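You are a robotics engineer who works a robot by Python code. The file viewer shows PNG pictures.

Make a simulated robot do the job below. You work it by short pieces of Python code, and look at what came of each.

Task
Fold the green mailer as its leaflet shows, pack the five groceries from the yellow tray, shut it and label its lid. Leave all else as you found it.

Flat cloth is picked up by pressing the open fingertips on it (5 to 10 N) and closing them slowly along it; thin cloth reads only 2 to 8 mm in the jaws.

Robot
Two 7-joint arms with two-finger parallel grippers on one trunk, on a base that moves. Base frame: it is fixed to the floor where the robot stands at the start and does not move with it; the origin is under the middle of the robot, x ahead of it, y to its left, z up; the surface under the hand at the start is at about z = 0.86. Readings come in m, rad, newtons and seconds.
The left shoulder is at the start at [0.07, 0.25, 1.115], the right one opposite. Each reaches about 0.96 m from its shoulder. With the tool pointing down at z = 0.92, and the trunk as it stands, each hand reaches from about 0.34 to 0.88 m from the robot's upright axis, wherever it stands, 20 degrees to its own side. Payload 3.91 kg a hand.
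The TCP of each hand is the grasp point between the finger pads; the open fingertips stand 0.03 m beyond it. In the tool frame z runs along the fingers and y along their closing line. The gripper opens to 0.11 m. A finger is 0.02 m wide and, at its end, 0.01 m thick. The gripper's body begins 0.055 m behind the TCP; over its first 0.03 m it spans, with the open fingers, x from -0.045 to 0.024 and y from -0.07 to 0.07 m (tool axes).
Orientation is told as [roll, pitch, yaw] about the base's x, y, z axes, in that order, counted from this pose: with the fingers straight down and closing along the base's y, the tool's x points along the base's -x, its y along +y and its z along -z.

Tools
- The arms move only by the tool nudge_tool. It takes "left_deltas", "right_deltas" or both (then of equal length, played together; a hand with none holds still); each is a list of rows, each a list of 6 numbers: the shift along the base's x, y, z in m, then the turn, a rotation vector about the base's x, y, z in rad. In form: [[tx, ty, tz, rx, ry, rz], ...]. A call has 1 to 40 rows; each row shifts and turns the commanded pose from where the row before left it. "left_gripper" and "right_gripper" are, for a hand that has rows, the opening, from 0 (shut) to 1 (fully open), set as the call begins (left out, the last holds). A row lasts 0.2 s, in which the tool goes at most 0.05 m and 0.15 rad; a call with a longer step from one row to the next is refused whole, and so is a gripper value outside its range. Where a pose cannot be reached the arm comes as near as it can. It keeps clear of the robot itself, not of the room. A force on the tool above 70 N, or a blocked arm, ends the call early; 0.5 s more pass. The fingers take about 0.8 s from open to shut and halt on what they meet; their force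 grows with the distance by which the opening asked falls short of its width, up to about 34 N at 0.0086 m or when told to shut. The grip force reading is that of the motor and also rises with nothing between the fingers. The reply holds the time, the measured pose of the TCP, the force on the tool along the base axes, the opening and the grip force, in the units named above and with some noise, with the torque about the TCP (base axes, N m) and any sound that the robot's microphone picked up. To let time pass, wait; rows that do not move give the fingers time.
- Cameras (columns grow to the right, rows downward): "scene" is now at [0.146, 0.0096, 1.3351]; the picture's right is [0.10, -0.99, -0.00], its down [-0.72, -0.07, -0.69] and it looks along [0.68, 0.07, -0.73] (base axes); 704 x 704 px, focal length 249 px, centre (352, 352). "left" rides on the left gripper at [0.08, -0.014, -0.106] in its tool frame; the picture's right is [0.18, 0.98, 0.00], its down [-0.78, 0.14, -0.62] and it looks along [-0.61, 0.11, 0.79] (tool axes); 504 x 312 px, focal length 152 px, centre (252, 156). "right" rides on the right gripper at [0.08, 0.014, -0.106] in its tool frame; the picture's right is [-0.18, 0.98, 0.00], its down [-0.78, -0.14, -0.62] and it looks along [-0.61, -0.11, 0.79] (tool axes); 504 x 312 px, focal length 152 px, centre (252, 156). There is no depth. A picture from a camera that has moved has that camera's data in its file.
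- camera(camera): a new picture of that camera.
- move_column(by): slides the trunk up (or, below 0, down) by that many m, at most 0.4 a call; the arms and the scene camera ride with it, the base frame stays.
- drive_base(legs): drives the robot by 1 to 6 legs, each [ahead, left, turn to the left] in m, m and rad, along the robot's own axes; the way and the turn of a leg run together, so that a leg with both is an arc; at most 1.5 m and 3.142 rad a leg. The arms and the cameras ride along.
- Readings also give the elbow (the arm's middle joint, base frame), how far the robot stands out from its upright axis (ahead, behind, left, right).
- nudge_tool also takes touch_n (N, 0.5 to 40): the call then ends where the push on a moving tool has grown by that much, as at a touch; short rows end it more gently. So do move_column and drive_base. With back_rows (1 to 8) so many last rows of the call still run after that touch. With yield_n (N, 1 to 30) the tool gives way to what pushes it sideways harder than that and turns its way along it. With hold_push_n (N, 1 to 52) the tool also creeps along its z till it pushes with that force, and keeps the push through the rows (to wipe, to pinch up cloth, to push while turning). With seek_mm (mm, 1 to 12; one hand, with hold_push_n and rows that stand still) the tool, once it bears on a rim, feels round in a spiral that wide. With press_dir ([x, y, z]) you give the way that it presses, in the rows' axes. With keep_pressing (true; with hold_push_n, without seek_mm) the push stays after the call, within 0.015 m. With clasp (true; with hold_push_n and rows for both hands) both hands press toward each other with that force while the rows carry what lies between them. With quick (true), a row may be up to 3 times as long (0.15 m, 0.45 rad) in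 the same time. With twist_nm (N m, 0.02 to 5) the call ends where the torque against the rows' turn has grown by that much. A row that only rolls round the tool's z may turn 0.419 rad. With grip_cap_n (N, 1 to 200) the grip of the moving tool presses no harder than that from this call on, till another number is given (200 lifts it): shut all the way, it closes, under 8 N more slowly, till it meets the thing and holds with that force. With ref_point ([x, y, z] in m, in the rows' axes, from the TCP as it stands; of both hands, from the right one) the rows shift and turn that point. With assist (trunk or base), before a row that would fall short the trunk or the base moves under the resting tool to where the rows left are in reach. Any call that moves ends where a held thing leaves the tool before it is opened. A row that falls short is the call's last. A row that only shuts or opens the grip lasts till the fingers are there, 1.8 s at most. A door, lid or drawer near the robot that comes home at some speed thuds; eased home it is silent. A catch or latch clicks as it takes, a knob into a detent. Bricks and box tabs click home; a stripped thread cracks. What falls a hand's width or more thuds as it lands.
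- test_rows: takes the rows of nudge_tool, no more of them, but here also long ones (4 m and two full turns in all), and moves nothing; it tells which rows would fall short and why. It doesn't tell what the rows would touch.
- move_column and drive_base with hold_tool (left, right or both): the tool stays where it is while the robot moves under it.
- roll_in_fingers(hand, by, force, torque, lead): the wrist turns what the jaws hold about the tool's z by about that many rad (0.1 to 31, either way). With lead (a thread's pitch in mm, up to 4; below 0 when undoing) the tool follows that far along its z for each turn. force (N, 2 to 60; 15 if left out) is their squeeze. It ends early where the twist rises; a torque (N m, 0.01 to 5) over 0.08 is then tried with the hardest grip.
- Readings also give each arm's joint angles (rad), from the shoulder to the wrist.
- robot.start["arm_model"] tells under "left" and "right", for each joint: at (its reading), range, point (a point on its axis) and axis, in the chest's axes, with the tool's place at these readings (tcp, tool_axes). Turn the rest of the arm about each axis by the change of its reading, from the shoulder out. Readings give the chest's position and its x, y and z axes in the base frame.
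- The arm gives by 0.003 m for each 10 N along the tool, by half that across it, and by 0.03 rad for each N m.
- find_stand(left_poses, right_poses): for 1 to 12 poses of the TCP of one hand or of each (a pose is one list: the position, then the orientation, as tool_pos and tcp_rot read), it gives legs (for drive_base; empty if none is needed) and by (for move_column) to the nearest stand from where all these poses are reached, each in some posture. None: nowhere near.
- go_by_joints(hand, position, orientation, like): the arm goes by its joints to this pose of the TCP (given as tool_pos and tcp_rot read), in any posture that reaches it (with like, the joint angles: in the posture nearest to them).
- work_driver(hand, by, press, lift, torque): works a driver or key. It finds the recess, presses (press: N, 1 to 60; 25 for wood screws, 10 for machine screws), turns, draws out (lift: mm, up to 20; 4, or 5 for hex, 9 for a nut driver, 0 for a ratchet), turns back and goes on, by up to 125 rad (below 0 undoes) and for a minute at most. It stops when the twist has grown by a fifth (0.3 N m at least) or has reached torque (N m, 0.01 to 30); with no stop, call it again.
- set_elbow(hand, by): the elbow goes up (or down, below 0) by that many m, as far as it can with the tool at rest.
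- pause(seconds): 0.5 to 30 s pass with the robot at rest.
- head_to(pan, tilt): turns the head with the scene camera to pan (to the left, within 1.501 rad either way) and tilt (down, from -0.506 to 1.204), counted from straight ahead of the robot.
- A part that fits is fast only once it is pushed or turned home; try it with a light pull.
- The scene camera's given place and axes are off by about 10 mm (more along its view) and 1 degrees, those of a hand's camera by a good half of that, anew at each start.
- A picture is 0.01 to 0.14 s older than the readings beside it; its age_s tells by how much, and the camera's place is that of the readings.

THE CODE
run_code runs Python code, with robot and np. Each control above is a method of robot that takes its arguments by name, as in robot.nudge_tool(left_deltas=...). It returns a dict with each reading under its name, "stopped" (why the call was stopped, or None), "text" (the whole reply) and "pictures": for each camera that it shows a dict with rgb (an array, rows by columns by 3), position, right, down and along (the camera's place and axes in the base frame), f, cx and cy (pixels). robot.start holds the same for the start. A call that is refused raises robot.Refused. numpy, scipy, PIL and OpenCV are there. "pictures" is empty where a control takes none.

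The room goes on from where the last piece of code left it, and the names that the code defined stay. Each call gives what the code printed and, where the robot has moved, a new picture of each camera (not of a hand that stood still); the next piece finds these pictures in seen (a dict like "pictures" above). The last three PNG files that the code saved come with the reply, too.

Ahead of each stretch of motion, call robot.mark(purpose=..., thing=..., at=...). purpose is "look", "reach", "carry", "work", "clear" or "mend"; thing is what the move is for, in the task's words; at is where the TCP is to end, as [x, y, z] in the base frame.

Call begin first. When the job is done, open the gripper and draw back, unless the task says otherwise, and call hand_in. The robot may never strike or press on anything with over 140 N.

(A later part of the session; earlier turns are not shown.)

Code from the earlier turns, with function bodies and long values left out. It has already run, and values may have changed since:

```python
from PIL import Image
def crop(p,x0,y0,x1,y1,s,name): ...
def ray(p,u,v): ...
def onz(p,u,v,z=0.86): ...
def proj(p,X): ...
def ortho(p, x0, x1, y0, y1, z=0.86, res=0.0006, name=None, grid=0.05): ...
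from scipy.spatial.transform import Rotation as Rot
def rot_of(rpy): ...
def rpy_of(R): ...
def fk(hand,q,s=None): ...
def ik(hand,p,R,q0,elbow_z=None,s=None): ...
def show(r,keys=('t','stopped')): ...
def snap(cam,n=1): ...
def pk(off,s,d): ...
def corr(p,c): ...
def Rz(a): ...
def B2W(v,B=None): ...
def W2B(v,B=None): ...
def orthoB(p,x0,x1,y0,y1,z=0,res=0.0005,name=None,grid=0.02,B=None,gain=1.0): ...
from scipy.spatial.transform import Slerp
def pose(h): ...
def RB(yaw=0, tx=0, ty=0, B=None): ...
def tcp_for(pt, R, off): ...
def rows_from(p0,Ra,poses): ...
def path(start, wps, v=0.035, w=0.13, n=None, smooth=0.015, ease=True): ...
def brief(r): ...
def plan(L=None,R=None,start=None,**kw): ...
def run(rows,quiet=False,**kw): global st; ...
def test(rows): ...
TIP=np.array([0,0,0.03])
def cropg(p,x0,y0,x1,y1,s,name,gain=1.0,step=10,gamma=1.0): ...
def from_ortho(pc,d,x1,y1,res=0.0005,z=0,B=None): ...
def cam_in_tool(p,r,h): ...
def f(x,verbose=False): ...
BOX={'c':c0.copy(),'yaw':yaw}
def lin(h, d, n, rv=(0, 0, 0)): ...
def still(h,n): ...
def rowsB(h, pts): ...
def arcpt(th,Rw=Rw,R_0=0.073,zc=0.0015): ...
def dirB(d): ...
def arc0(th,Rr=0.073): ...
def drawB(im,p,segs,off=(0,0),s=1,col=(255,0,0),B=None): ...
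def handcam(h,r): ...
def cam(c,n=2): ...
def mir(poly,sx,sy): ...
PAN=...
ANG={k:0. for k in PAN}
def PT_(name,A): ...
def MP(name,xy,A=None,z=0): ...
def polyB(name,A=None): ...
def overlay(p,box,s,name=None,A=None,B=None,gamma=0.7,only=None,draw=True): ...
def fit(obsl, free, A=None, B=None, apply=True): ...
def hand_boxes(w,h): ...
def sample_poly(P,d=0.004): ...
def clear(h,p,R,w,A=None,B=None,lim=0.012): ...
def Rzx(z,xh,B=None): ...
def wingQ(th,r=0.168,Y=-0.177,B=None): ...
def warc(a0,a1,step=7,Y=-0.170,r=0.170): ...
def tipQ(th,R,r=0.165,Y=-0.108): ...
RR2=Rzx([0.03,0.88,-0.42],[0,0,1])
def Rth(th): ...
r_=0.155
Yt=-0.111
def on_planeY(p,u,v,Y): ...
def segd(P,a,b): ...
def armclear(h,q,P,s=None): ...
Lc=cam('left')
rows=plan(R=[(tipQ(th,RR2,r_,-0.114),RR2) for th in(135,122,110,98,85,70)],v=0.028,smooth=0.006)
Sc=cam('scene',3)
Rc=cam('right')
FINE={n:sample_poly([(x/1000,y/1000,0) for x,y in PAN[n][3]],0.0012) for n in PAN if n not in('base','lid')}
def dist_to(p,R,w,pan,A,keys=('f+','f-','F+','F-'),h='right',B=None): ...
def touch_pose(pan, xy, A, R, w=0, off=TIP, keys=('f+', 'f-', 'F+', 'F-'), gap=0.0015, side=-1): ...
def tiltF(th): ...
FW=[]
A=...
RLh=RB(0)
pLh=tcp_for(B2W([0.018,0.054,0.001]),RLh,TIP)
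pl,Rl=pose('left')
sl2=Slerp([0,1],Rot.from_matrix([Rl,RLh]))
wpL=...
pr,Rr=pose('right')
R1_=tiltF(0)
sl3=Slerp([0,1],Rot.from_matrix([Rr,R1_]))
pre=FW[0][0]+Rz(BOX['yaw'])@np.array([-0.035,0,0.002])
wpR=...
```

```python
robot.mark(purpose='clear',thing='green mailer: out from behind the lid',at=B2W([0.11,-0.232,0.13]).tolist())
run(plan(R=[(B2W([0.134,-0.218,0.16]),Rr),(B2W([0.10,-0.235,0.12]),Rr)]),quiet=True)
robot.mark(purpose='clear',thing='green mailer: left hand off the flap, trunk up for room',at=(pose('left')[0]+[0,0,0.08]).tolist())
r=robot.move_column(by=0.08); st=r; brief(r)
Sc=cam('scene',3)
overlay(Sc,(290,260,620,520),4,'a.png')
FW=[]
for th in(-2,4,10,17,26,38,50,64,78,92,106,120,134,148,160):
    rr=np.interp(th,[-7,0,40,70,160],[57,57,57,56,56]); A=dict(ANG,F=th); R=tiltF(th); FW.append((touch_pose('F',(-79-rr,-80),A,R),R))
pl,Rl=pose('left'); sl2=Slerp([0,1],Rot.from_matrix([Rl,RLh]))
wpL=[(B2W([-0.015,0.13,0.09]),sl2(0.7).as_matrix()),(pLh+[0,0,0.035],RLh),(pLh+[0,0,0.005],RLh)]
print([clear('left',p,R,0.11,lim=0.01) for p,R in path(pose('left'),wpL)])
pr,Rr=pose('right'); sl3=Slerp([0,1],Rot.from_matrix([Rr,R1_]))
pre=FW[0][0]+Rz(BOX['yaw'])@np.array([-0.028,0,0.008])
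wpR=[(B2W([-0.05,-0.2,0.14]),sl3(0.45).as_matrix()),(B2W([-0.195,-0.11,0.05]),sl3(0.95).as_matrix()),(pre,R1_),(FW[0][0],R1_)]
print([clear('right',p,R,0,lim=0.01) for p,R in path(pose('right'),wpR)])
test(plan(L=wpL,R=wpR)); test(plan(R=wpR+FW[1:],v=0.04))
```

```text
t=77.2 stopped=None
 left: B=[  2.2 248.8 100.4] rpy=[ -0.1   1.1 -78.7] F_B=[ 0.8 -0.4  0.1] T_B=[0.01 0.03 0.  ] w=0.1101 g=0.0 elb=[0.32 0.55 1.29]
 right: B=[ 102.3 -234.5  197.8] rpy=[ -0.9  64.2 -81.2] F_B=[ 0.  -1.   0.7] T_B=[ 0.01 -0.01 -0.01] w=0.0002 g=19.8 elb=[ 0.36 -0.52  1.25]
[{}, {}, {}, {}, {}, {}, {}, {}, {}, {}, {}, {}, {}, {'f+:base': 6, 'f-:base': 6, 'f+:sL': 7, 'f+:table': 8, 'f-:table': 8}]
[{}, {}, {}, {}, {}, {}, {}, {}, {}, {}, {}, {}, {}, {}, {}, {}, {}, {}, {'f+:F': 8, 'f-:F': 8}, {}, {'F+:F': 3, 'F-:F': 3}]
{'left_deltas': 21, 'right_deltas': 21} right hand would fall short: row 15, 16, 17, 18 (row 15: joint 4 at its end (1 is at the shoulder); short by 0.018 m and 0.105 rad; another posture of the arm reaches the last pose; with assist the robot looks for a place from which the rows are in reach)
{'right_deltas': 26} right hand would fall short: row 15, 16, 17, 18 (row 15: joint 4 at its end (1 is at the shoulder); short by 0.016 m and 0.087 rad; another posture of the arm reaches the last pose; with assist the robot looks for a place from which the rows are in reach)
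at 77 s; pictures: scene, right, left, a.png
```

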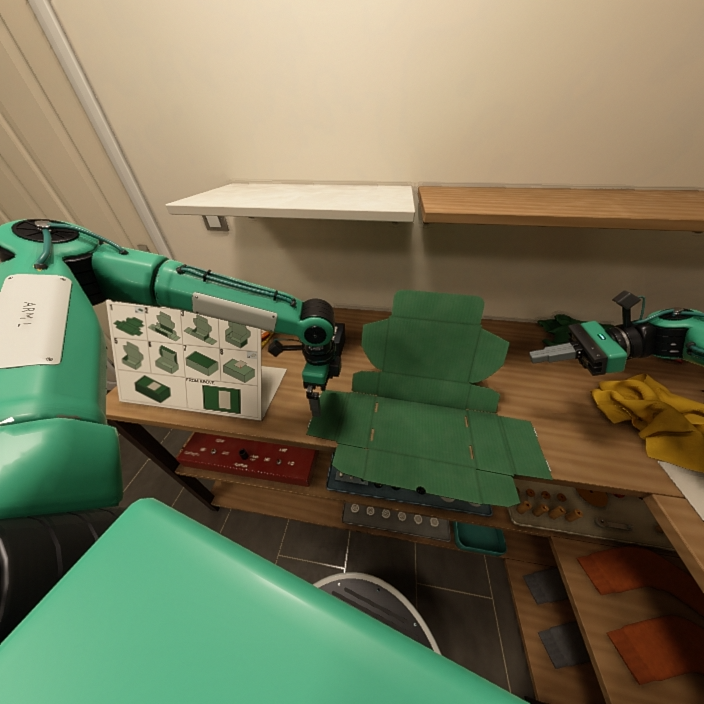

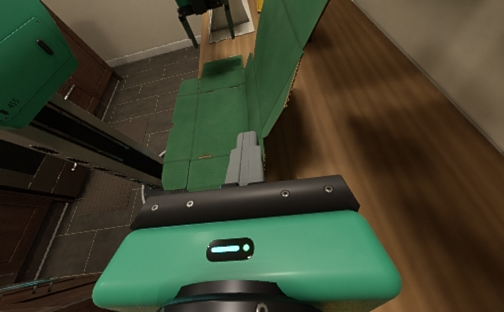

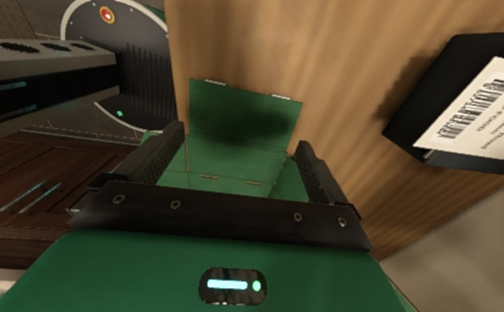

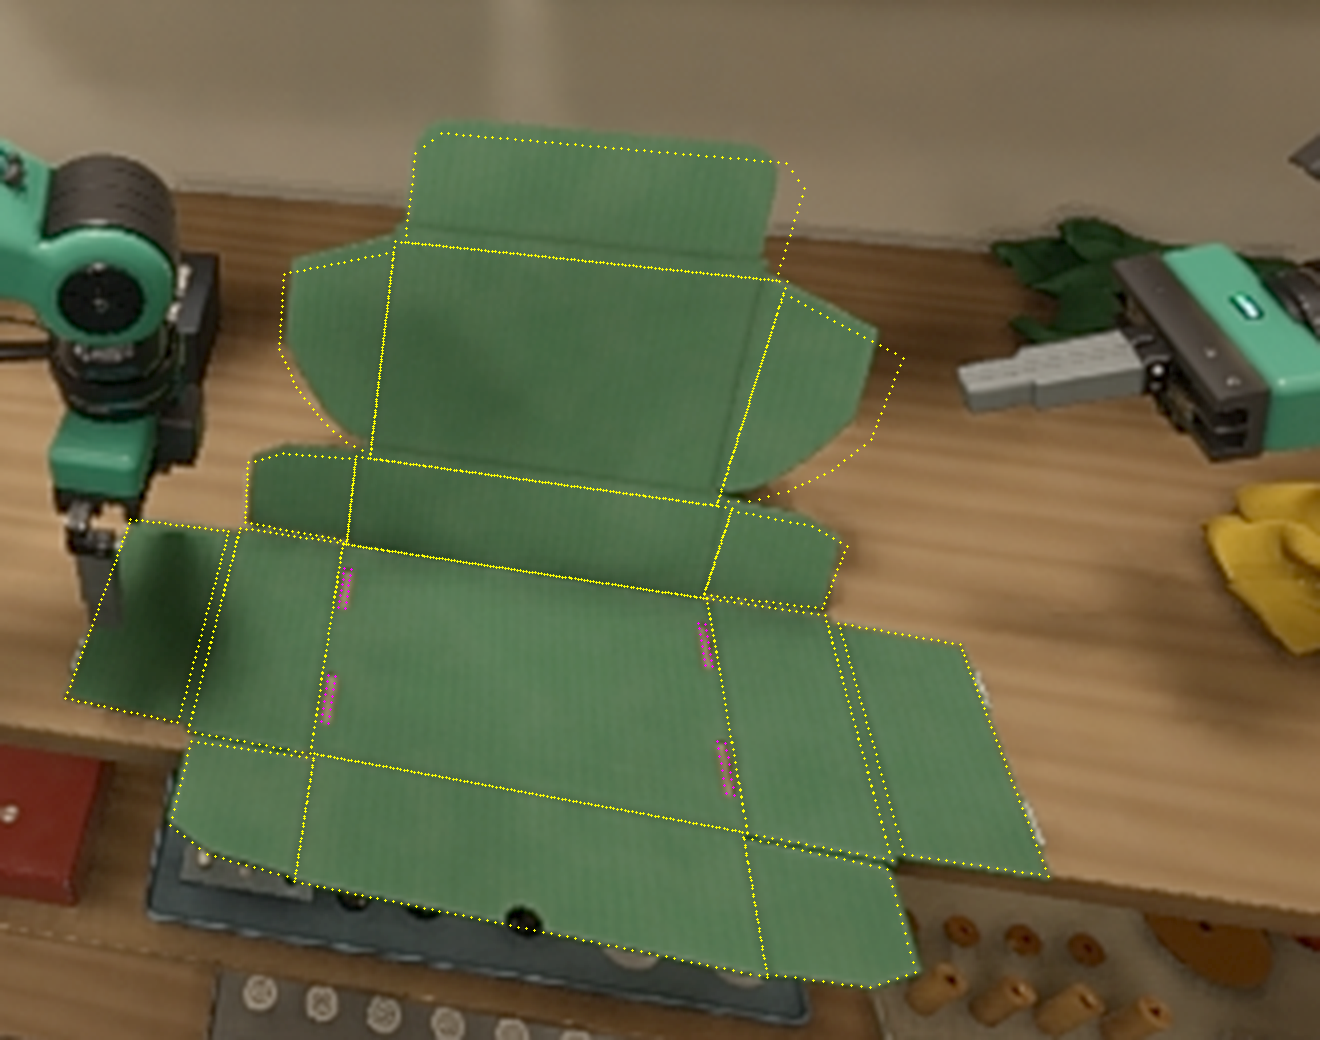

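```python
fit([(Sc,(290,260),4,[('lid',(308,-111),(768,260)),('lid',(308,111),(397,224)),('wR',(279,-177),(877,330)),('wL',(279,177),(294,258)),('eKR',(136,-194),(839,534)),('eKL',(136,194),(252,457)),('K',(153,-116),(724,494))])],['K','lid','wR'])
def tiltF(th): return RB(0,ty=-np.interp(th,[0,60,160],[42,42,25]))
FW=[]
for th in(-2,4,10,17,26,38,50,64,78,92,106,120,134,148,160):
    rr=np.interp(th,[-7,0,40,70,160],[57,57,57,56,56]); A=dict(ANG,F=th); R=tiltF(th); FW.append((touch_pose('F',(-79-rr,-80),A,R),R))
Ra=RB(0,ty=-18); Rb_=RB(0,ty=-34); sl3=Slerp([0,1],Rot.from_matrix([Rr,Ra]))
wpR=[(B2W([-0.06,-0.18,0.13]),sl3(0.55).as_matrix()),(B2W([-0.185,-0.10,0.055]),Ra),(FW[0][0]+Rz(BOX['yaw'])@np.array([-0.022,0,0.012]),Rb_),FW[0]]
print([clear('right',p,R,0,lim=0.01) for p,R in path(pose('right'),wpR)])
test(plan(L=wpL,R=wpR)); test(plan(R=wpR+FW[1:],v=0.04))
```

```text
res [-0.7  0.4  0.4  0.2  0.2  0.1 -0.3  0.1  0.3  0.7 -0.2 -0.4 -1.3  0.3]
{'K': np.float64(63.2), 'lid': np.float64(2.1), 'wR': np.float64(24.0)} pose in table frame [-93.2   4.    0. ] -2.38
[{}, {}, {}, {}, {}, {}, {}, {}, {}, {}, {}, {}, {}, {}, {}, {}, {}, {'f+:F': 10, 'f-:F': 10}, {'F+:F': 7, 'F-:F': 7}, {'F+:F': 3, 'F-:F': 3}]
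{'left_deltas': 20, 'right_deltas': 20} right hand would fall short: row 17 (row 17: joint 4 at its end (1 is at the shoulder); short by 0.022 m and 0.105 rad; another posture of the arm reaches the last pose; with assist the robot looks for a place from which the rows are in reach)
{'right_deltas': 25} right hand would fall short: row 17, 21 (row 17: joint 4 at its end (1 is at the shoulder); short by 0.027 m and 0.122 rad; another posture of the arm reaches the last pose; with assist the robot looks for a place from which the rows are in reach)
at 77 s; pictures: scene
```

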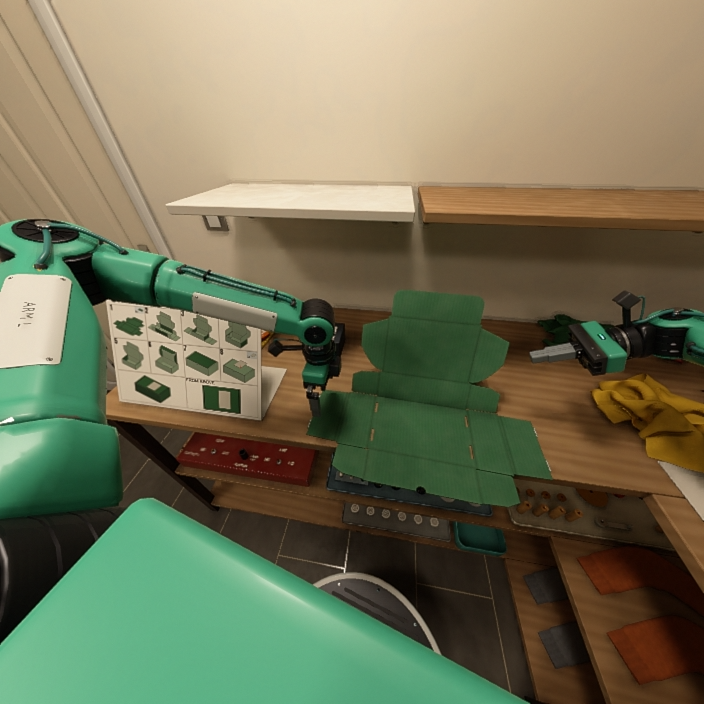

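```python
def swd(h,p,R):
    sh=fk(h,st[h+'_joint angles'])[2][1]; return np.linalg.norm(p-R[:,2]*0.19-sh)
def tiltF(th): return RB(0,ty=-np.interp(th,[0,30,70,160],[38,34,32,22]),tx=-np.interp(th,[0,70,120],[8,8,0]))
FW=[]
for th in(-2,4,10,17,26,38,50,64,78,92,106,120,134,148):
    rr=np.interp(th,[-7,0,40,70,160],[57,57,58,56,56]); A=dict(ANG,F=th); R=tiltF(th); FW.append((touch_pose('F',(-79-rr,-80),A,R),R))
    print(th,(W2B(FW[-1][0]+R@TIP)*1000).round(1),round(swd('right',*FW[-1]),3),(W2B(FW[-1][0]-R[:,2]*0.19)*1000).round())
Ra=RB(0,ty=-10,tx=-8); Rb_=RB(0,ty=-26,tx=-8); sl3=Slerp([0,1],Rot.from_matrix([Rr,Ra]))
wpR=[(B2W([-0.06,-0.17,0.13]),sl3(0.55).as_matrix()),(B2W([-0.182,-0.08,0.055]),Ra),(FW[0][0]+Rz(BOX['yaw'])@np.array([-0.016,0,0.008]),Rb_),FW[0]]
print([(clear('right',p,R,0,lim=0.01),round(swd('right',p,R),3)) for p,R in path(pose('right'),wpR)])
test(plan(L=wpL,R=wpR)); test(plan(R=wpR+FW[1:],v=0.04))
```

```text
-2 [-134.4  -80.   -46.9] 0.328 [-269.  -52.  124.]
4 [-138.6  -80.   -34.2] 0.317 [-272.  -52.  138.]
10 [-141.2  -80.   -22.8] 0.31 [-272.  -51.  152.]
17 [-142.3  -80.   -10.6] 0.303 [-270.  -51.  166.]
26 [-141.2  -80.     4.1] 0.297 [-265.  -51.  183.]
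38 [-135.5  -80.    21.8] 0.295 [-257.  -51.  203.]
50 [-126.5  -80.    35. ] 0.298 [-246.  -51.  217.]
64 [-114.2  -80.    45.6] 0.305 [-231.  -51.  230.]
78 [-101.4  -80.    52.5] 0.315 [-215.  -56.  239.]
92 [-87.3 -80.   56.3] 0.327 [-196.  -64.  247.]
106 [-72.1 -80.   56.3] 0.342 [-175.  -72.  250.]
120 [-57.1 -80.   52. ] 0.359 [-155.  -80.  249.]
134 [-43.8 -80.   43.8] 0.378 [-136.  -80.  243.]
148 [-33.1 -80.   32.2] 0.395 [-120.  -80.  234.]
[({}, np.float64(0.632)), ({}, np.float64(0.618)), ({}, np.float64(0.602)), ({}, np.float64(0.585)), ({}, np.float64(0.566)), ({}, np.float64(0.546)), ({}, np.float64(0.524)), ({}, np.float64(0.501)), ({}, np.float64(0.477)), ({}, np.float64(0.453)), ({}, np.float64(0.429)), ({}, np.float64(0.405)), ({}, np.float64(0.382)), ({}, np.float64(0.361)), ({}, np.float64(0.341)), ({}, np.float64(0.324)), ({}, np.float64(0.314)), ({'f+:F': 6, 'f-:F': 6}, np.float64(0.316)), ({'F+:F': 9, 'F-:F': 8}, np.float64(0.323)), ({'F+:F': 5, 'F-:F': 5}, np.float64(0.325)), ({'F+:F': 4, 'F-:F': 3}, np.float64(0.328))]
{'left_deltas': 21, 'right_deltas': 21} every row is in reach
{'right_deltas': 26} every row is in reach
at 77 s; pictures: scene
```

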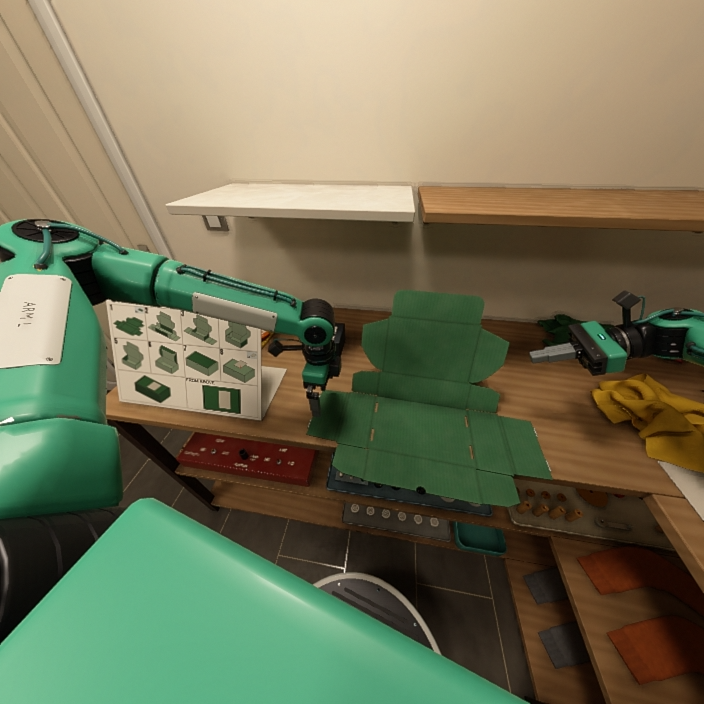

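```python
robot.mark(purpose='reach',thing='green mailer: under the front wall (right), hold the base (left)',at=FW[0][0].tolist())
run(plan(L=wpL,R=wpR),quiet=True)
r=run(still('left',5),hold_push_n=28,keep_pressing=True)
robot.mark(purpose='work',thing='green mailer: fold the front wall up',at=FW[10][0].tolist())
rows=plan(R=FW[1:11],v=0.014,smooth=0.003); rows['right_deltas']+=[[0.]*6]*3
r=run(rows)
for k in range(3):
    r=robot.pause(seconds=2.0); st=r; print(r['t'],(Rz(BOX['yaw']).T@np.array(r['right_ft_force'])).round(2))
Sc=cam('scene',3); Lc=cam('left')
A=dict(ANG,F=106)
overlay(Sc,(290,280,620,540),4,'a.png',A=A)
overlay(Lc,(0,0,504,230),3,'b.png',A=A)
```

```text
t=84.0 stopped=None
 left: B=[17.7 53.  31.8] rpy=[-0.1  0.1  9.7] F_B=[-2.4  3.5 28.4] T_B=[ 0.1   0.07 -0.03] w=0.1101 g=0.0 elb=[0.45 0.37 1.26]
 right: B=[-154.5  -77.3  -21.7] rpy=[ -9.2 -37.2  13.2] F_B=[ 0.3 -0.5  0.8] T_B=[0.   0.02 0.01] w=0.0002 g=20.2 elb=[ 0.46 -0.32  1.2 ]
 >> left joints allow a turn about the tool's z of: [4.538, -1.571]
t=87.1 stopped=None
 left: B=[18.  52.8 31.8] rpy=[ 0.  -0.2 10. ] F_B=[-0.7  2.7 27.1] T_B=[0.11 0.07 0.13] w=0.11 g=0.0 elb=[0.45 0.37 1.26]
 right: B=[-87.  -77.7  83.3] rpy=[ -2.5 -28.   10.4] F_B=[-3.6 -0.4  1.4] T_B=[-0.02  0.05  0.  ] w=0.0002 g=20.3 elb=[ 0.42 -0.4   1.31]
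 >> right joints allow a turn about the tool's z of: [5.061, -2.094]
89.1 [-3.21 -0.36  0.6 ]
91.1 [-3.08 -0.18  0.9 ]
93.1 [-3.04  0.63  1.1 ]
at 93 s; pictures: scene, right, left, a.png, b.png
```

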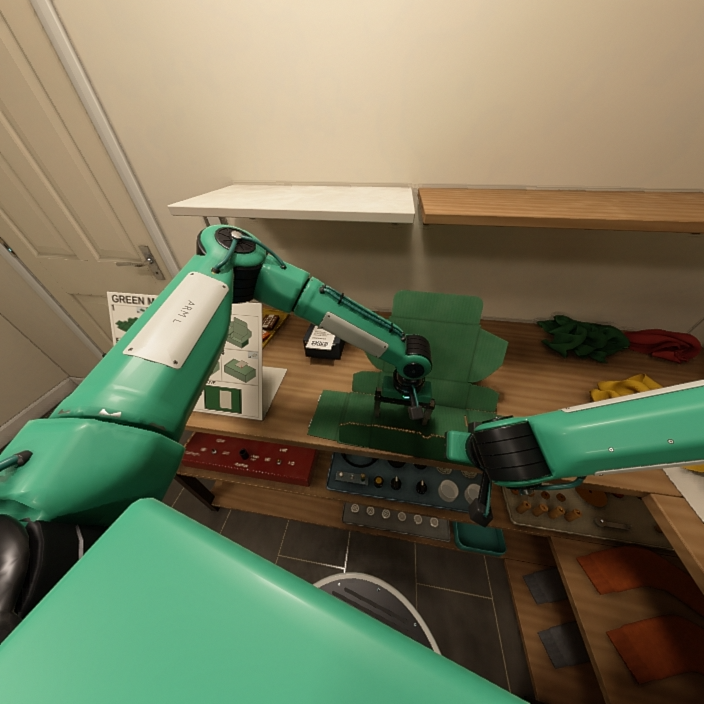

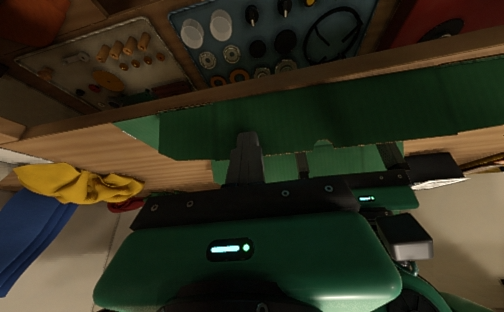

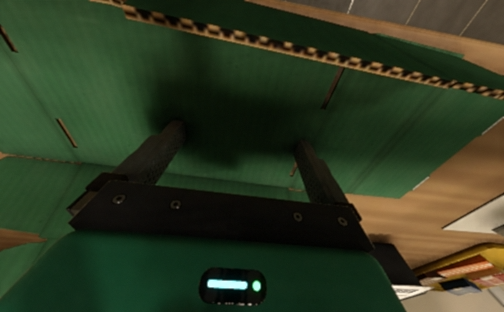

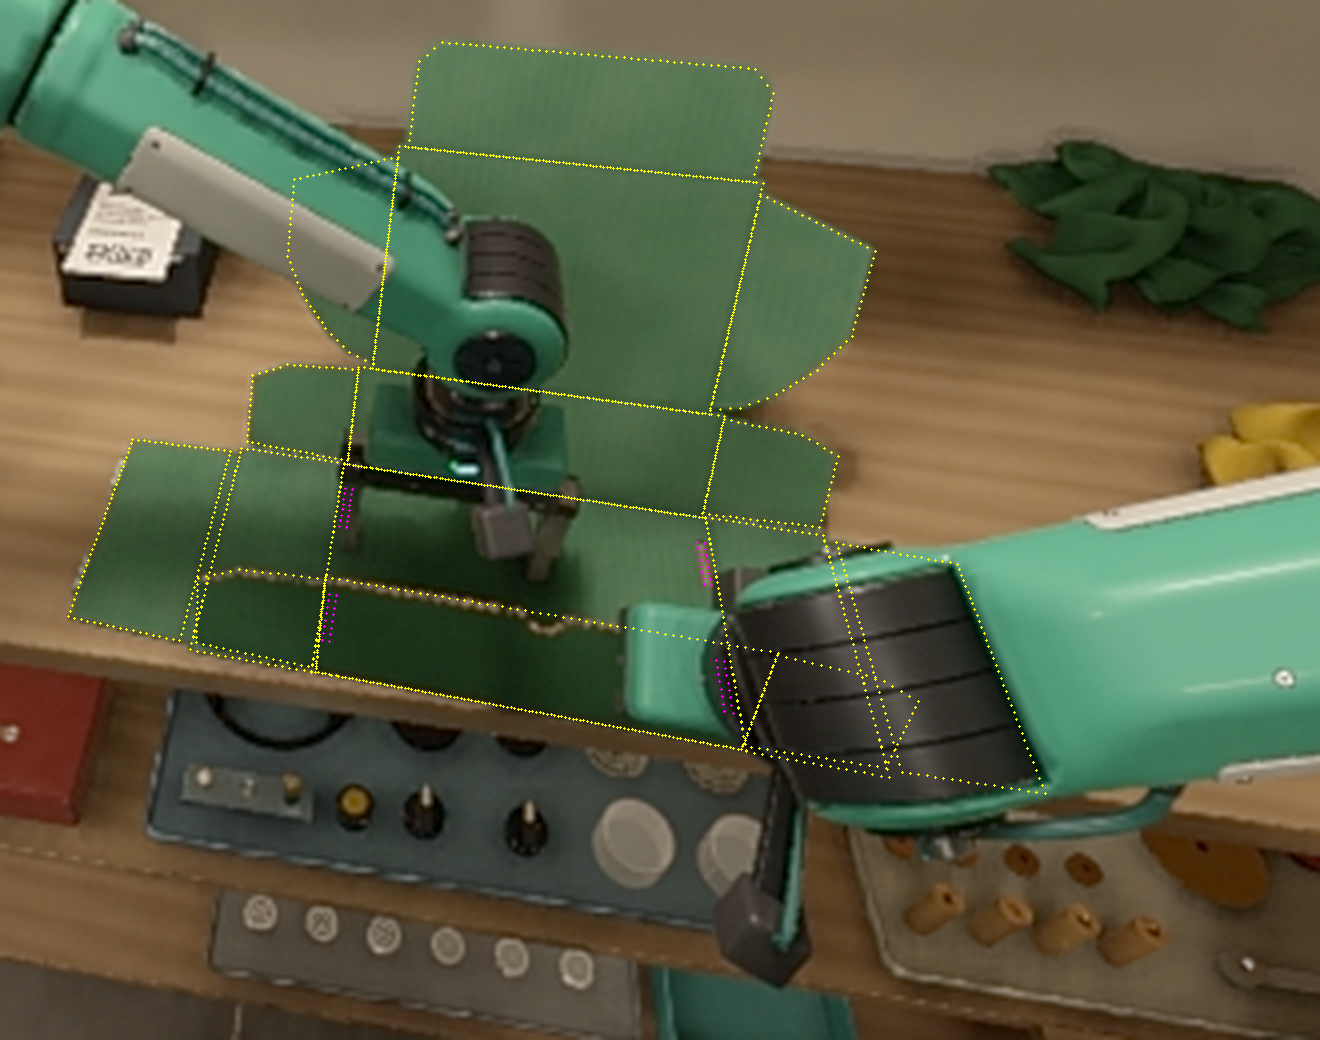

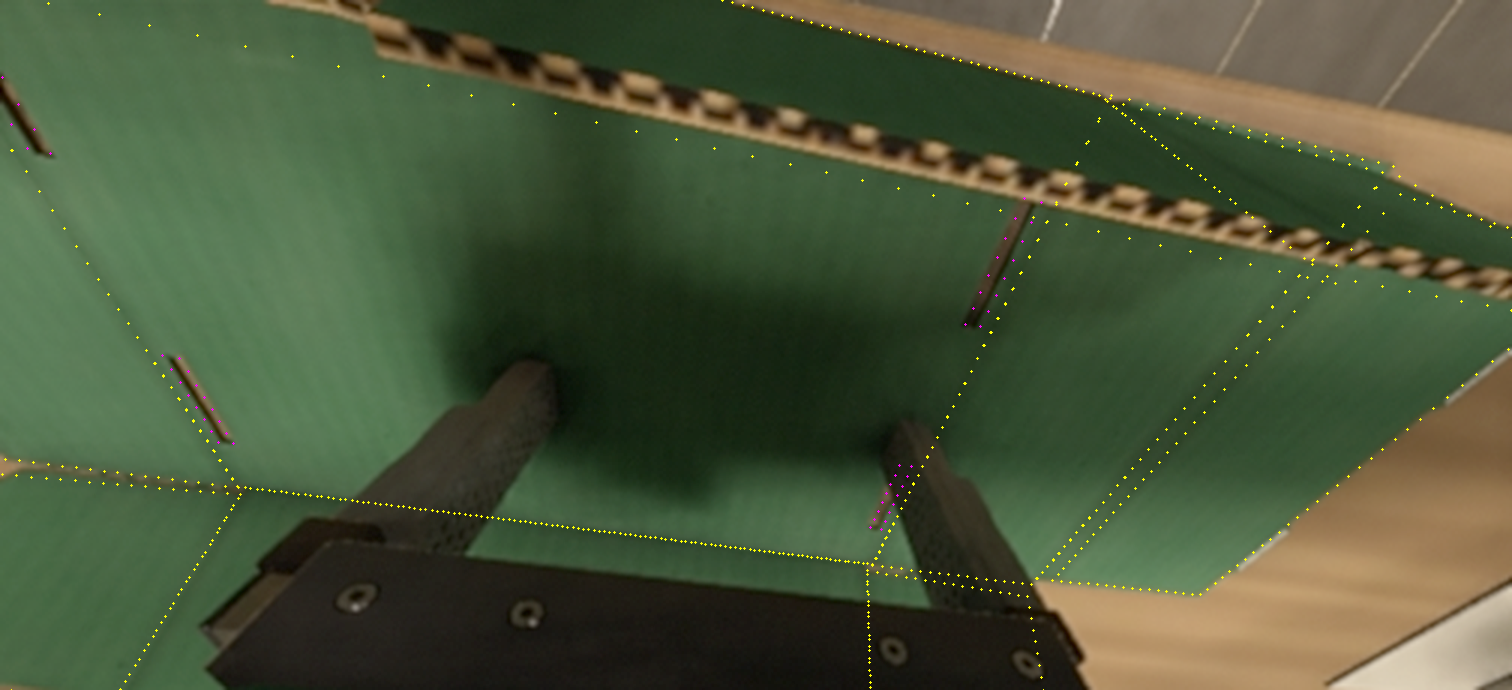

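```python
for th in(156,164):
    A=dict(ANG,F=th); R=tiltF(th); FW.append((touch_pose('F',(-79-56,-80),A,R),R))
robot.mark(purpose='work',thing='green mailer: over-bend the front wall',at=FW[-1][0].tolist())
r=run(plan(R=FW[11:],v=0.006,smooth=0.002),touch_n=5)
for k in range(3):
    r=robot.pause(seconds=3.0); st=r; print(r['t'],(Rz(BOX['yaw']).T@np.array(r['right_ft_force'])).round(2))
pr,Rr=pose('right'); print(W2B(pr+Rr@TIP))
print([(th,round(dist_to(pr,Rr,0,'F',dict(ANG,F=th))*1000,1)) for th in range(120,170,5)])
Lc=cam('left')
overlay(Lc,(0,0,504,230),3,'b.png',A=dict(ANG,F=160))
```

```text
t=95.7 stopped=stopped in row 9 (right hand): the force on the tool changed by as much as was asked; the commanded pose now lies on the row's line, as far along as the tool got
 left: B=[18.1 52.7 31.8] rpy=[ 0.  -0.2 10. ] F_B=[-0.4  1.9 27.4] T_B=[0.11 0.06 0.16] w=0.11 g=0.1 elb=[0.45 0.37 1.26]
 right: B=[-54.7 -79.8  68.8] rpy=[ -0.1 -24.1   9.9] F_B=[-4.5 -0.6  0.8] T_B=[ 0.03 -0.01  0.  ] w=0.0002 g=19.9 elb=[ 0.42 -0.41  1.3 ]
 >> right joints allow a turn about the tool's z of: [5.236, -1.92] | stopped in row 9 (right hand): the force on the tool changed by as much as was asked; the commanded pose now lies on the row's line, as far along as the tool got
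98.7 [-3.16 -0.67  1.1 ]
101.7 [-3.62 -0.39  1.2 ]
104.7 [-3.73  0.75  2.4 ]
[-0.0423 -0.0803  0.0416]
[(120, np.float64(0.0)), (125, np.float64(0.0)), (130, np.float64(0.0)), (135, np.float64(0.0)), (140, np.float64(5.5)), (145, np.float64(11.1)), (150, np.float64(16.6)), (155, np.float64(22.0)), (160, np.float64(25.8)), (165, np.float64(29.1))]
at 105 s; pictures: scene, right, b.png
```

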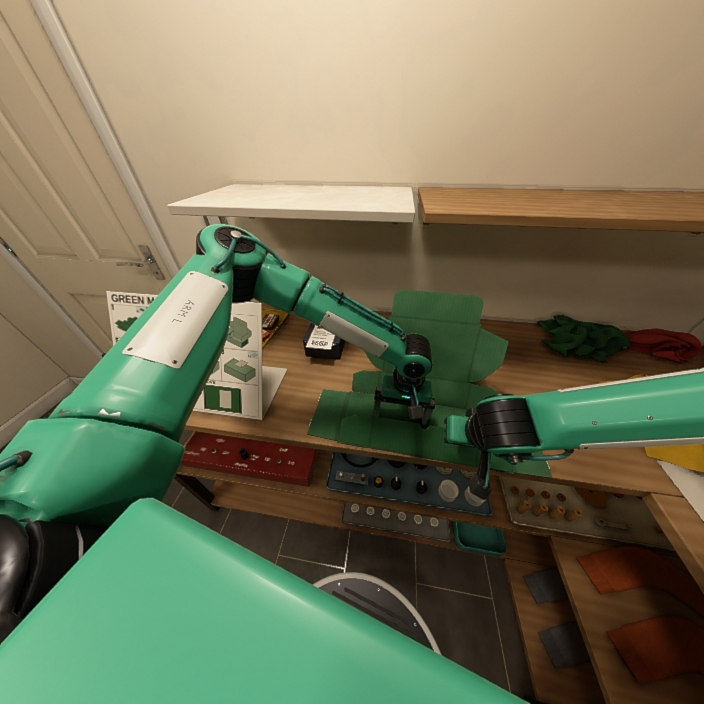

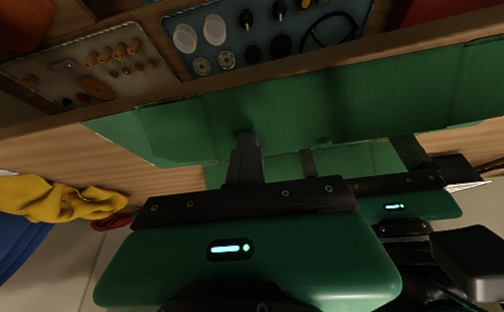

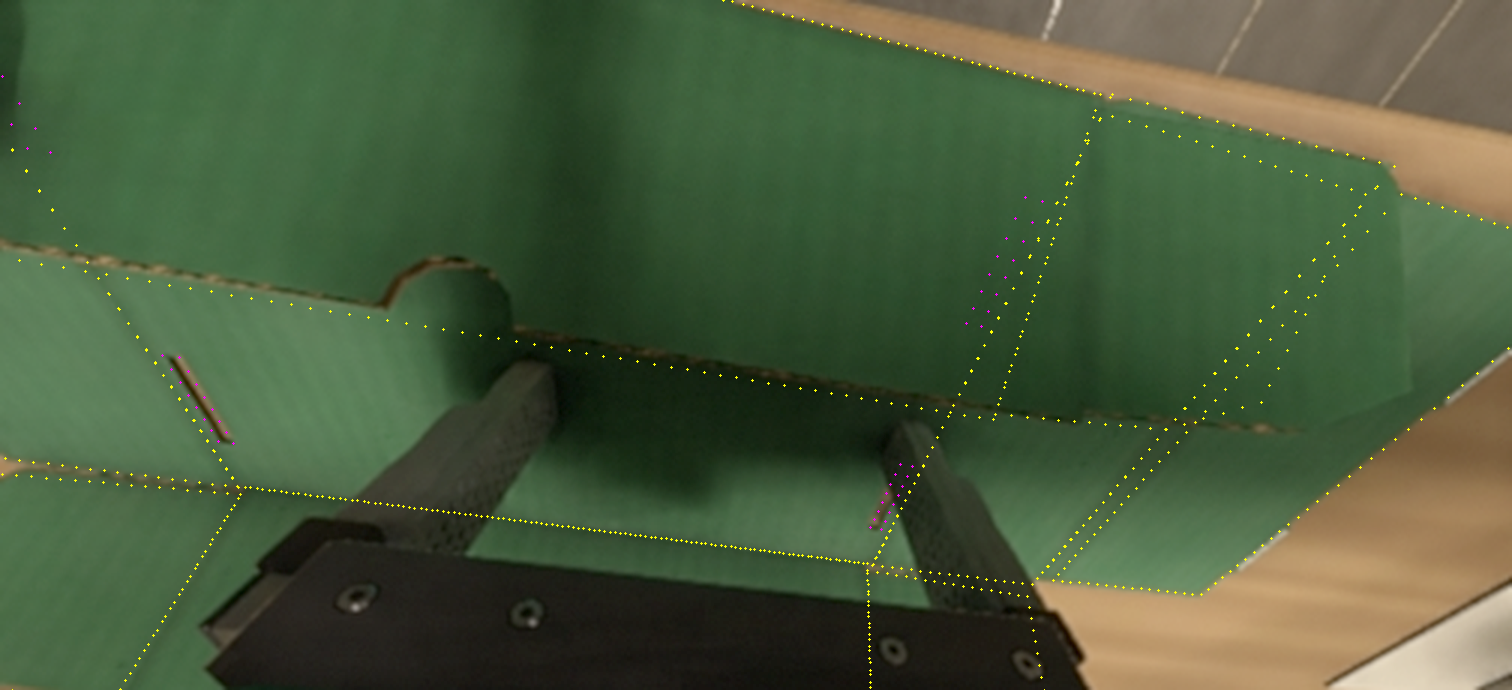

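```python
robot.mark(purpose='clear',thing='green mailer: let the front wall spring back',at=FW[7][0].tolist())
A=dict(ANG,F=56); R56=RB(0,ty=-22); p56=touch_pose('F',(-79-62,-92),A,R56)
r=run(plan(R=[(touch_pose('F',(-79-57,-80),dict(ANG,F=th),R56),R56) for th in(115,95,75)]+[(p56,R56)],v=0.02,smooth=0.003))
Sc=cam('scene',3); Lc=cam('left')
A=dict(ANG,F=68)
overlay(Sc,(290,280,620,540),4,'a.png',A=A)
overlay(Lc,(0,0,504,230),3,'b.png',A=A)
```

```text
t=106.2 stopped=None
 left: B=[18.6 52.8 30.2] rpy=[ 0.  -0.2 10. ] F_B=[-0.9  2.9 27.7] T_B=[0.14 0.06 0.07] w=0.11 g=0.0 elb=[0.44 0.37 1.26]
 right: B=[-136.   -93.5   70.8] rpy=[ -0.3 -21.9  10.2] F_B=[ 0.3  0.  -0.3] T_B=[ 0.01 -0.04  0.01] w=0.0002 g=19.6 elb=[ 0.41 -0.42  1.3 ]
 >> right joints allow a turn about the tool's z of: [5.061, -2.094]
at 106 s; pictures: scene, right, a.png, b.png
```

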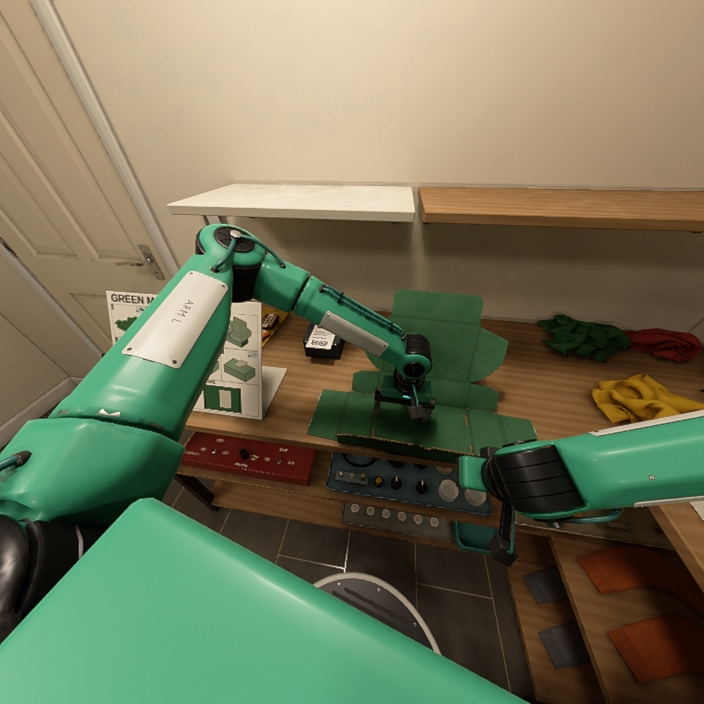

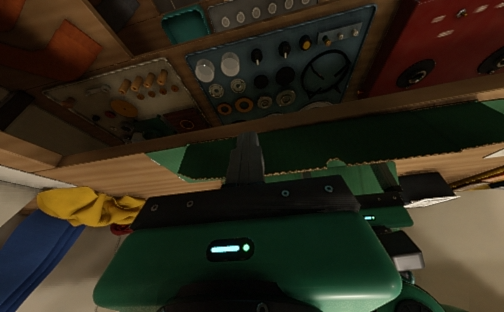

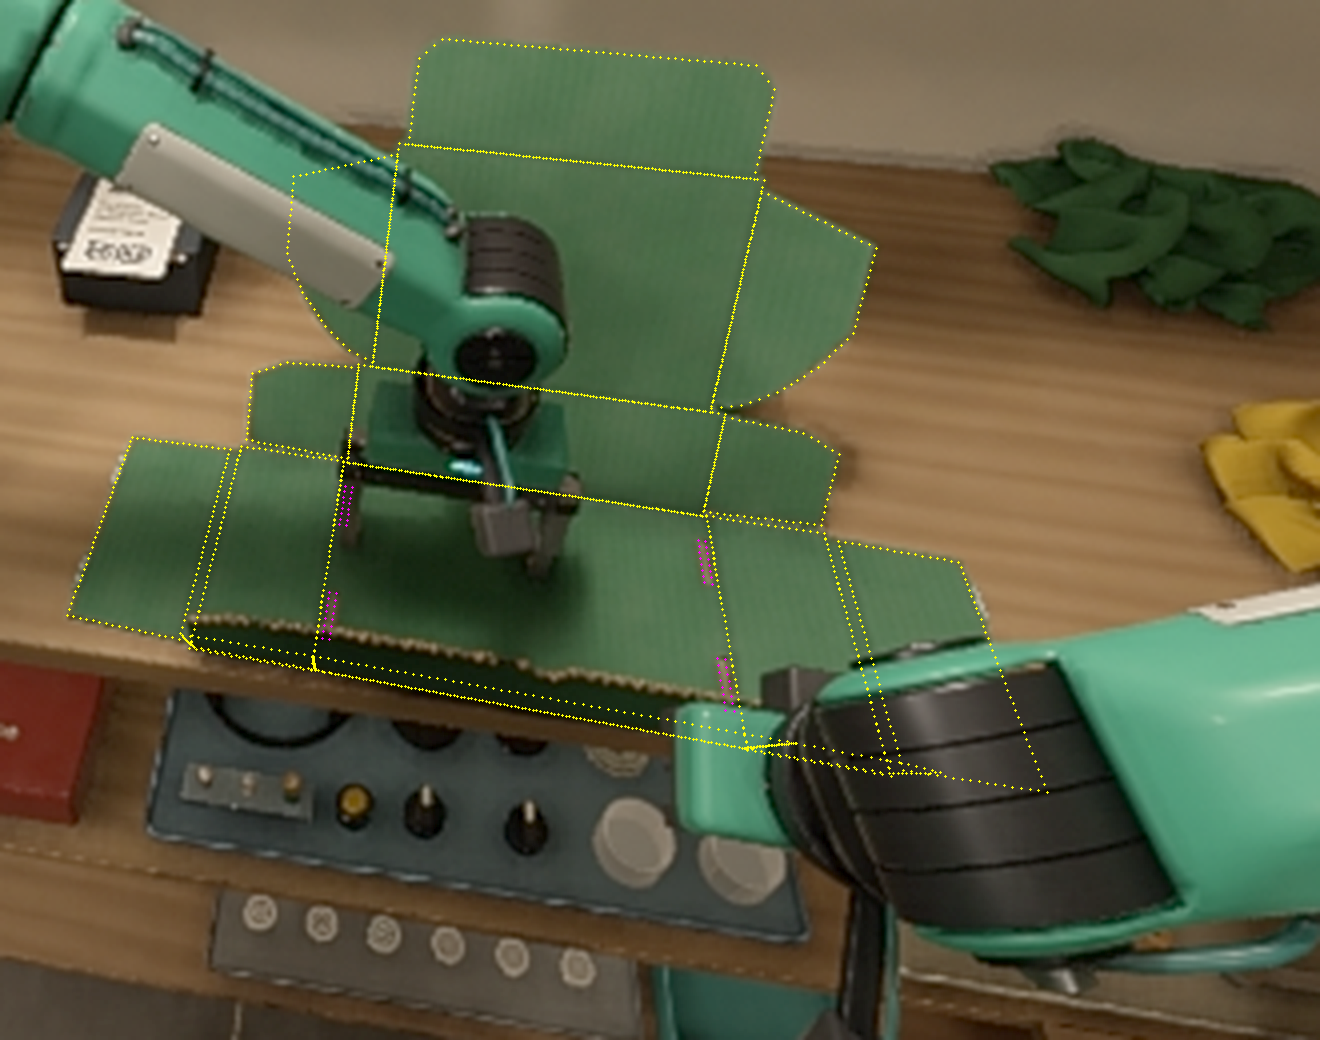

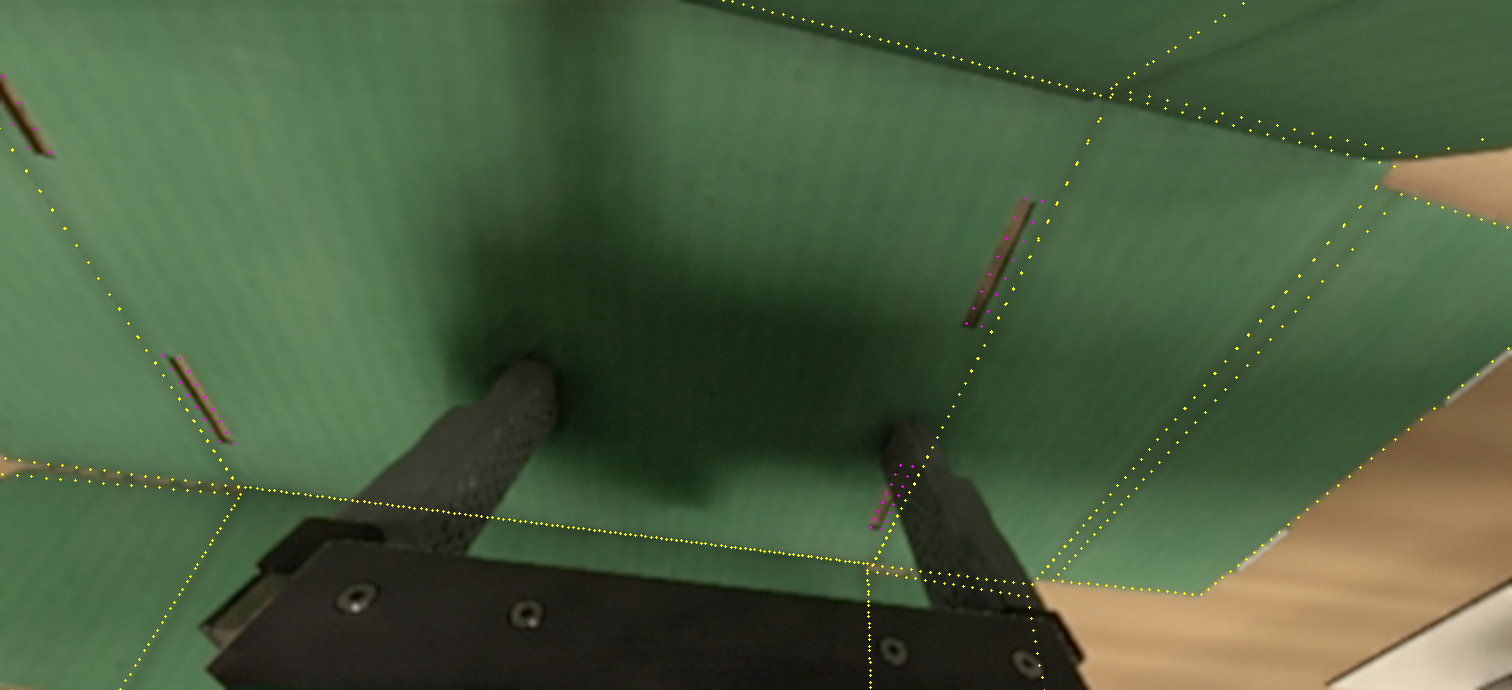

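```python
fit([(Sc,(290,280),4,[('F',(-152.5,120.5),(322,629)),('eFL',(-147.5,170),(225,620)),('F',(-152.5,0),(548,668))])],['F'],A=dict(ANG,F=80))
Ra_=cam('right',3)
r=robot.pause(seconds=15); st=r
Sc2=cam('scene',3); Rb2=cam('right',3)
i1=overlay(Ra_,(120,90,504,200),3.8,None); i2=overlay(Rb2,(120,90,504,200),3.8,None); Image.fromarray(np.vstack([i1,i2])).save('a.png')
i1=overlay(Sc,(325,415,485,475),9,None); i2=overlay(Sc2,(325,415,485,475),9,None); Image.fromarray(np.vstack([i1,i2])).save('b.png')
```

```text
res [-1.4  0.1  0.5 -0.8 -0.3  0.5]
{'F': np.float64(78.9)} pose in table frame [-93.2   4.    0. ] -2.38
at 121 s; pictures: scene, a.png, b.png
```

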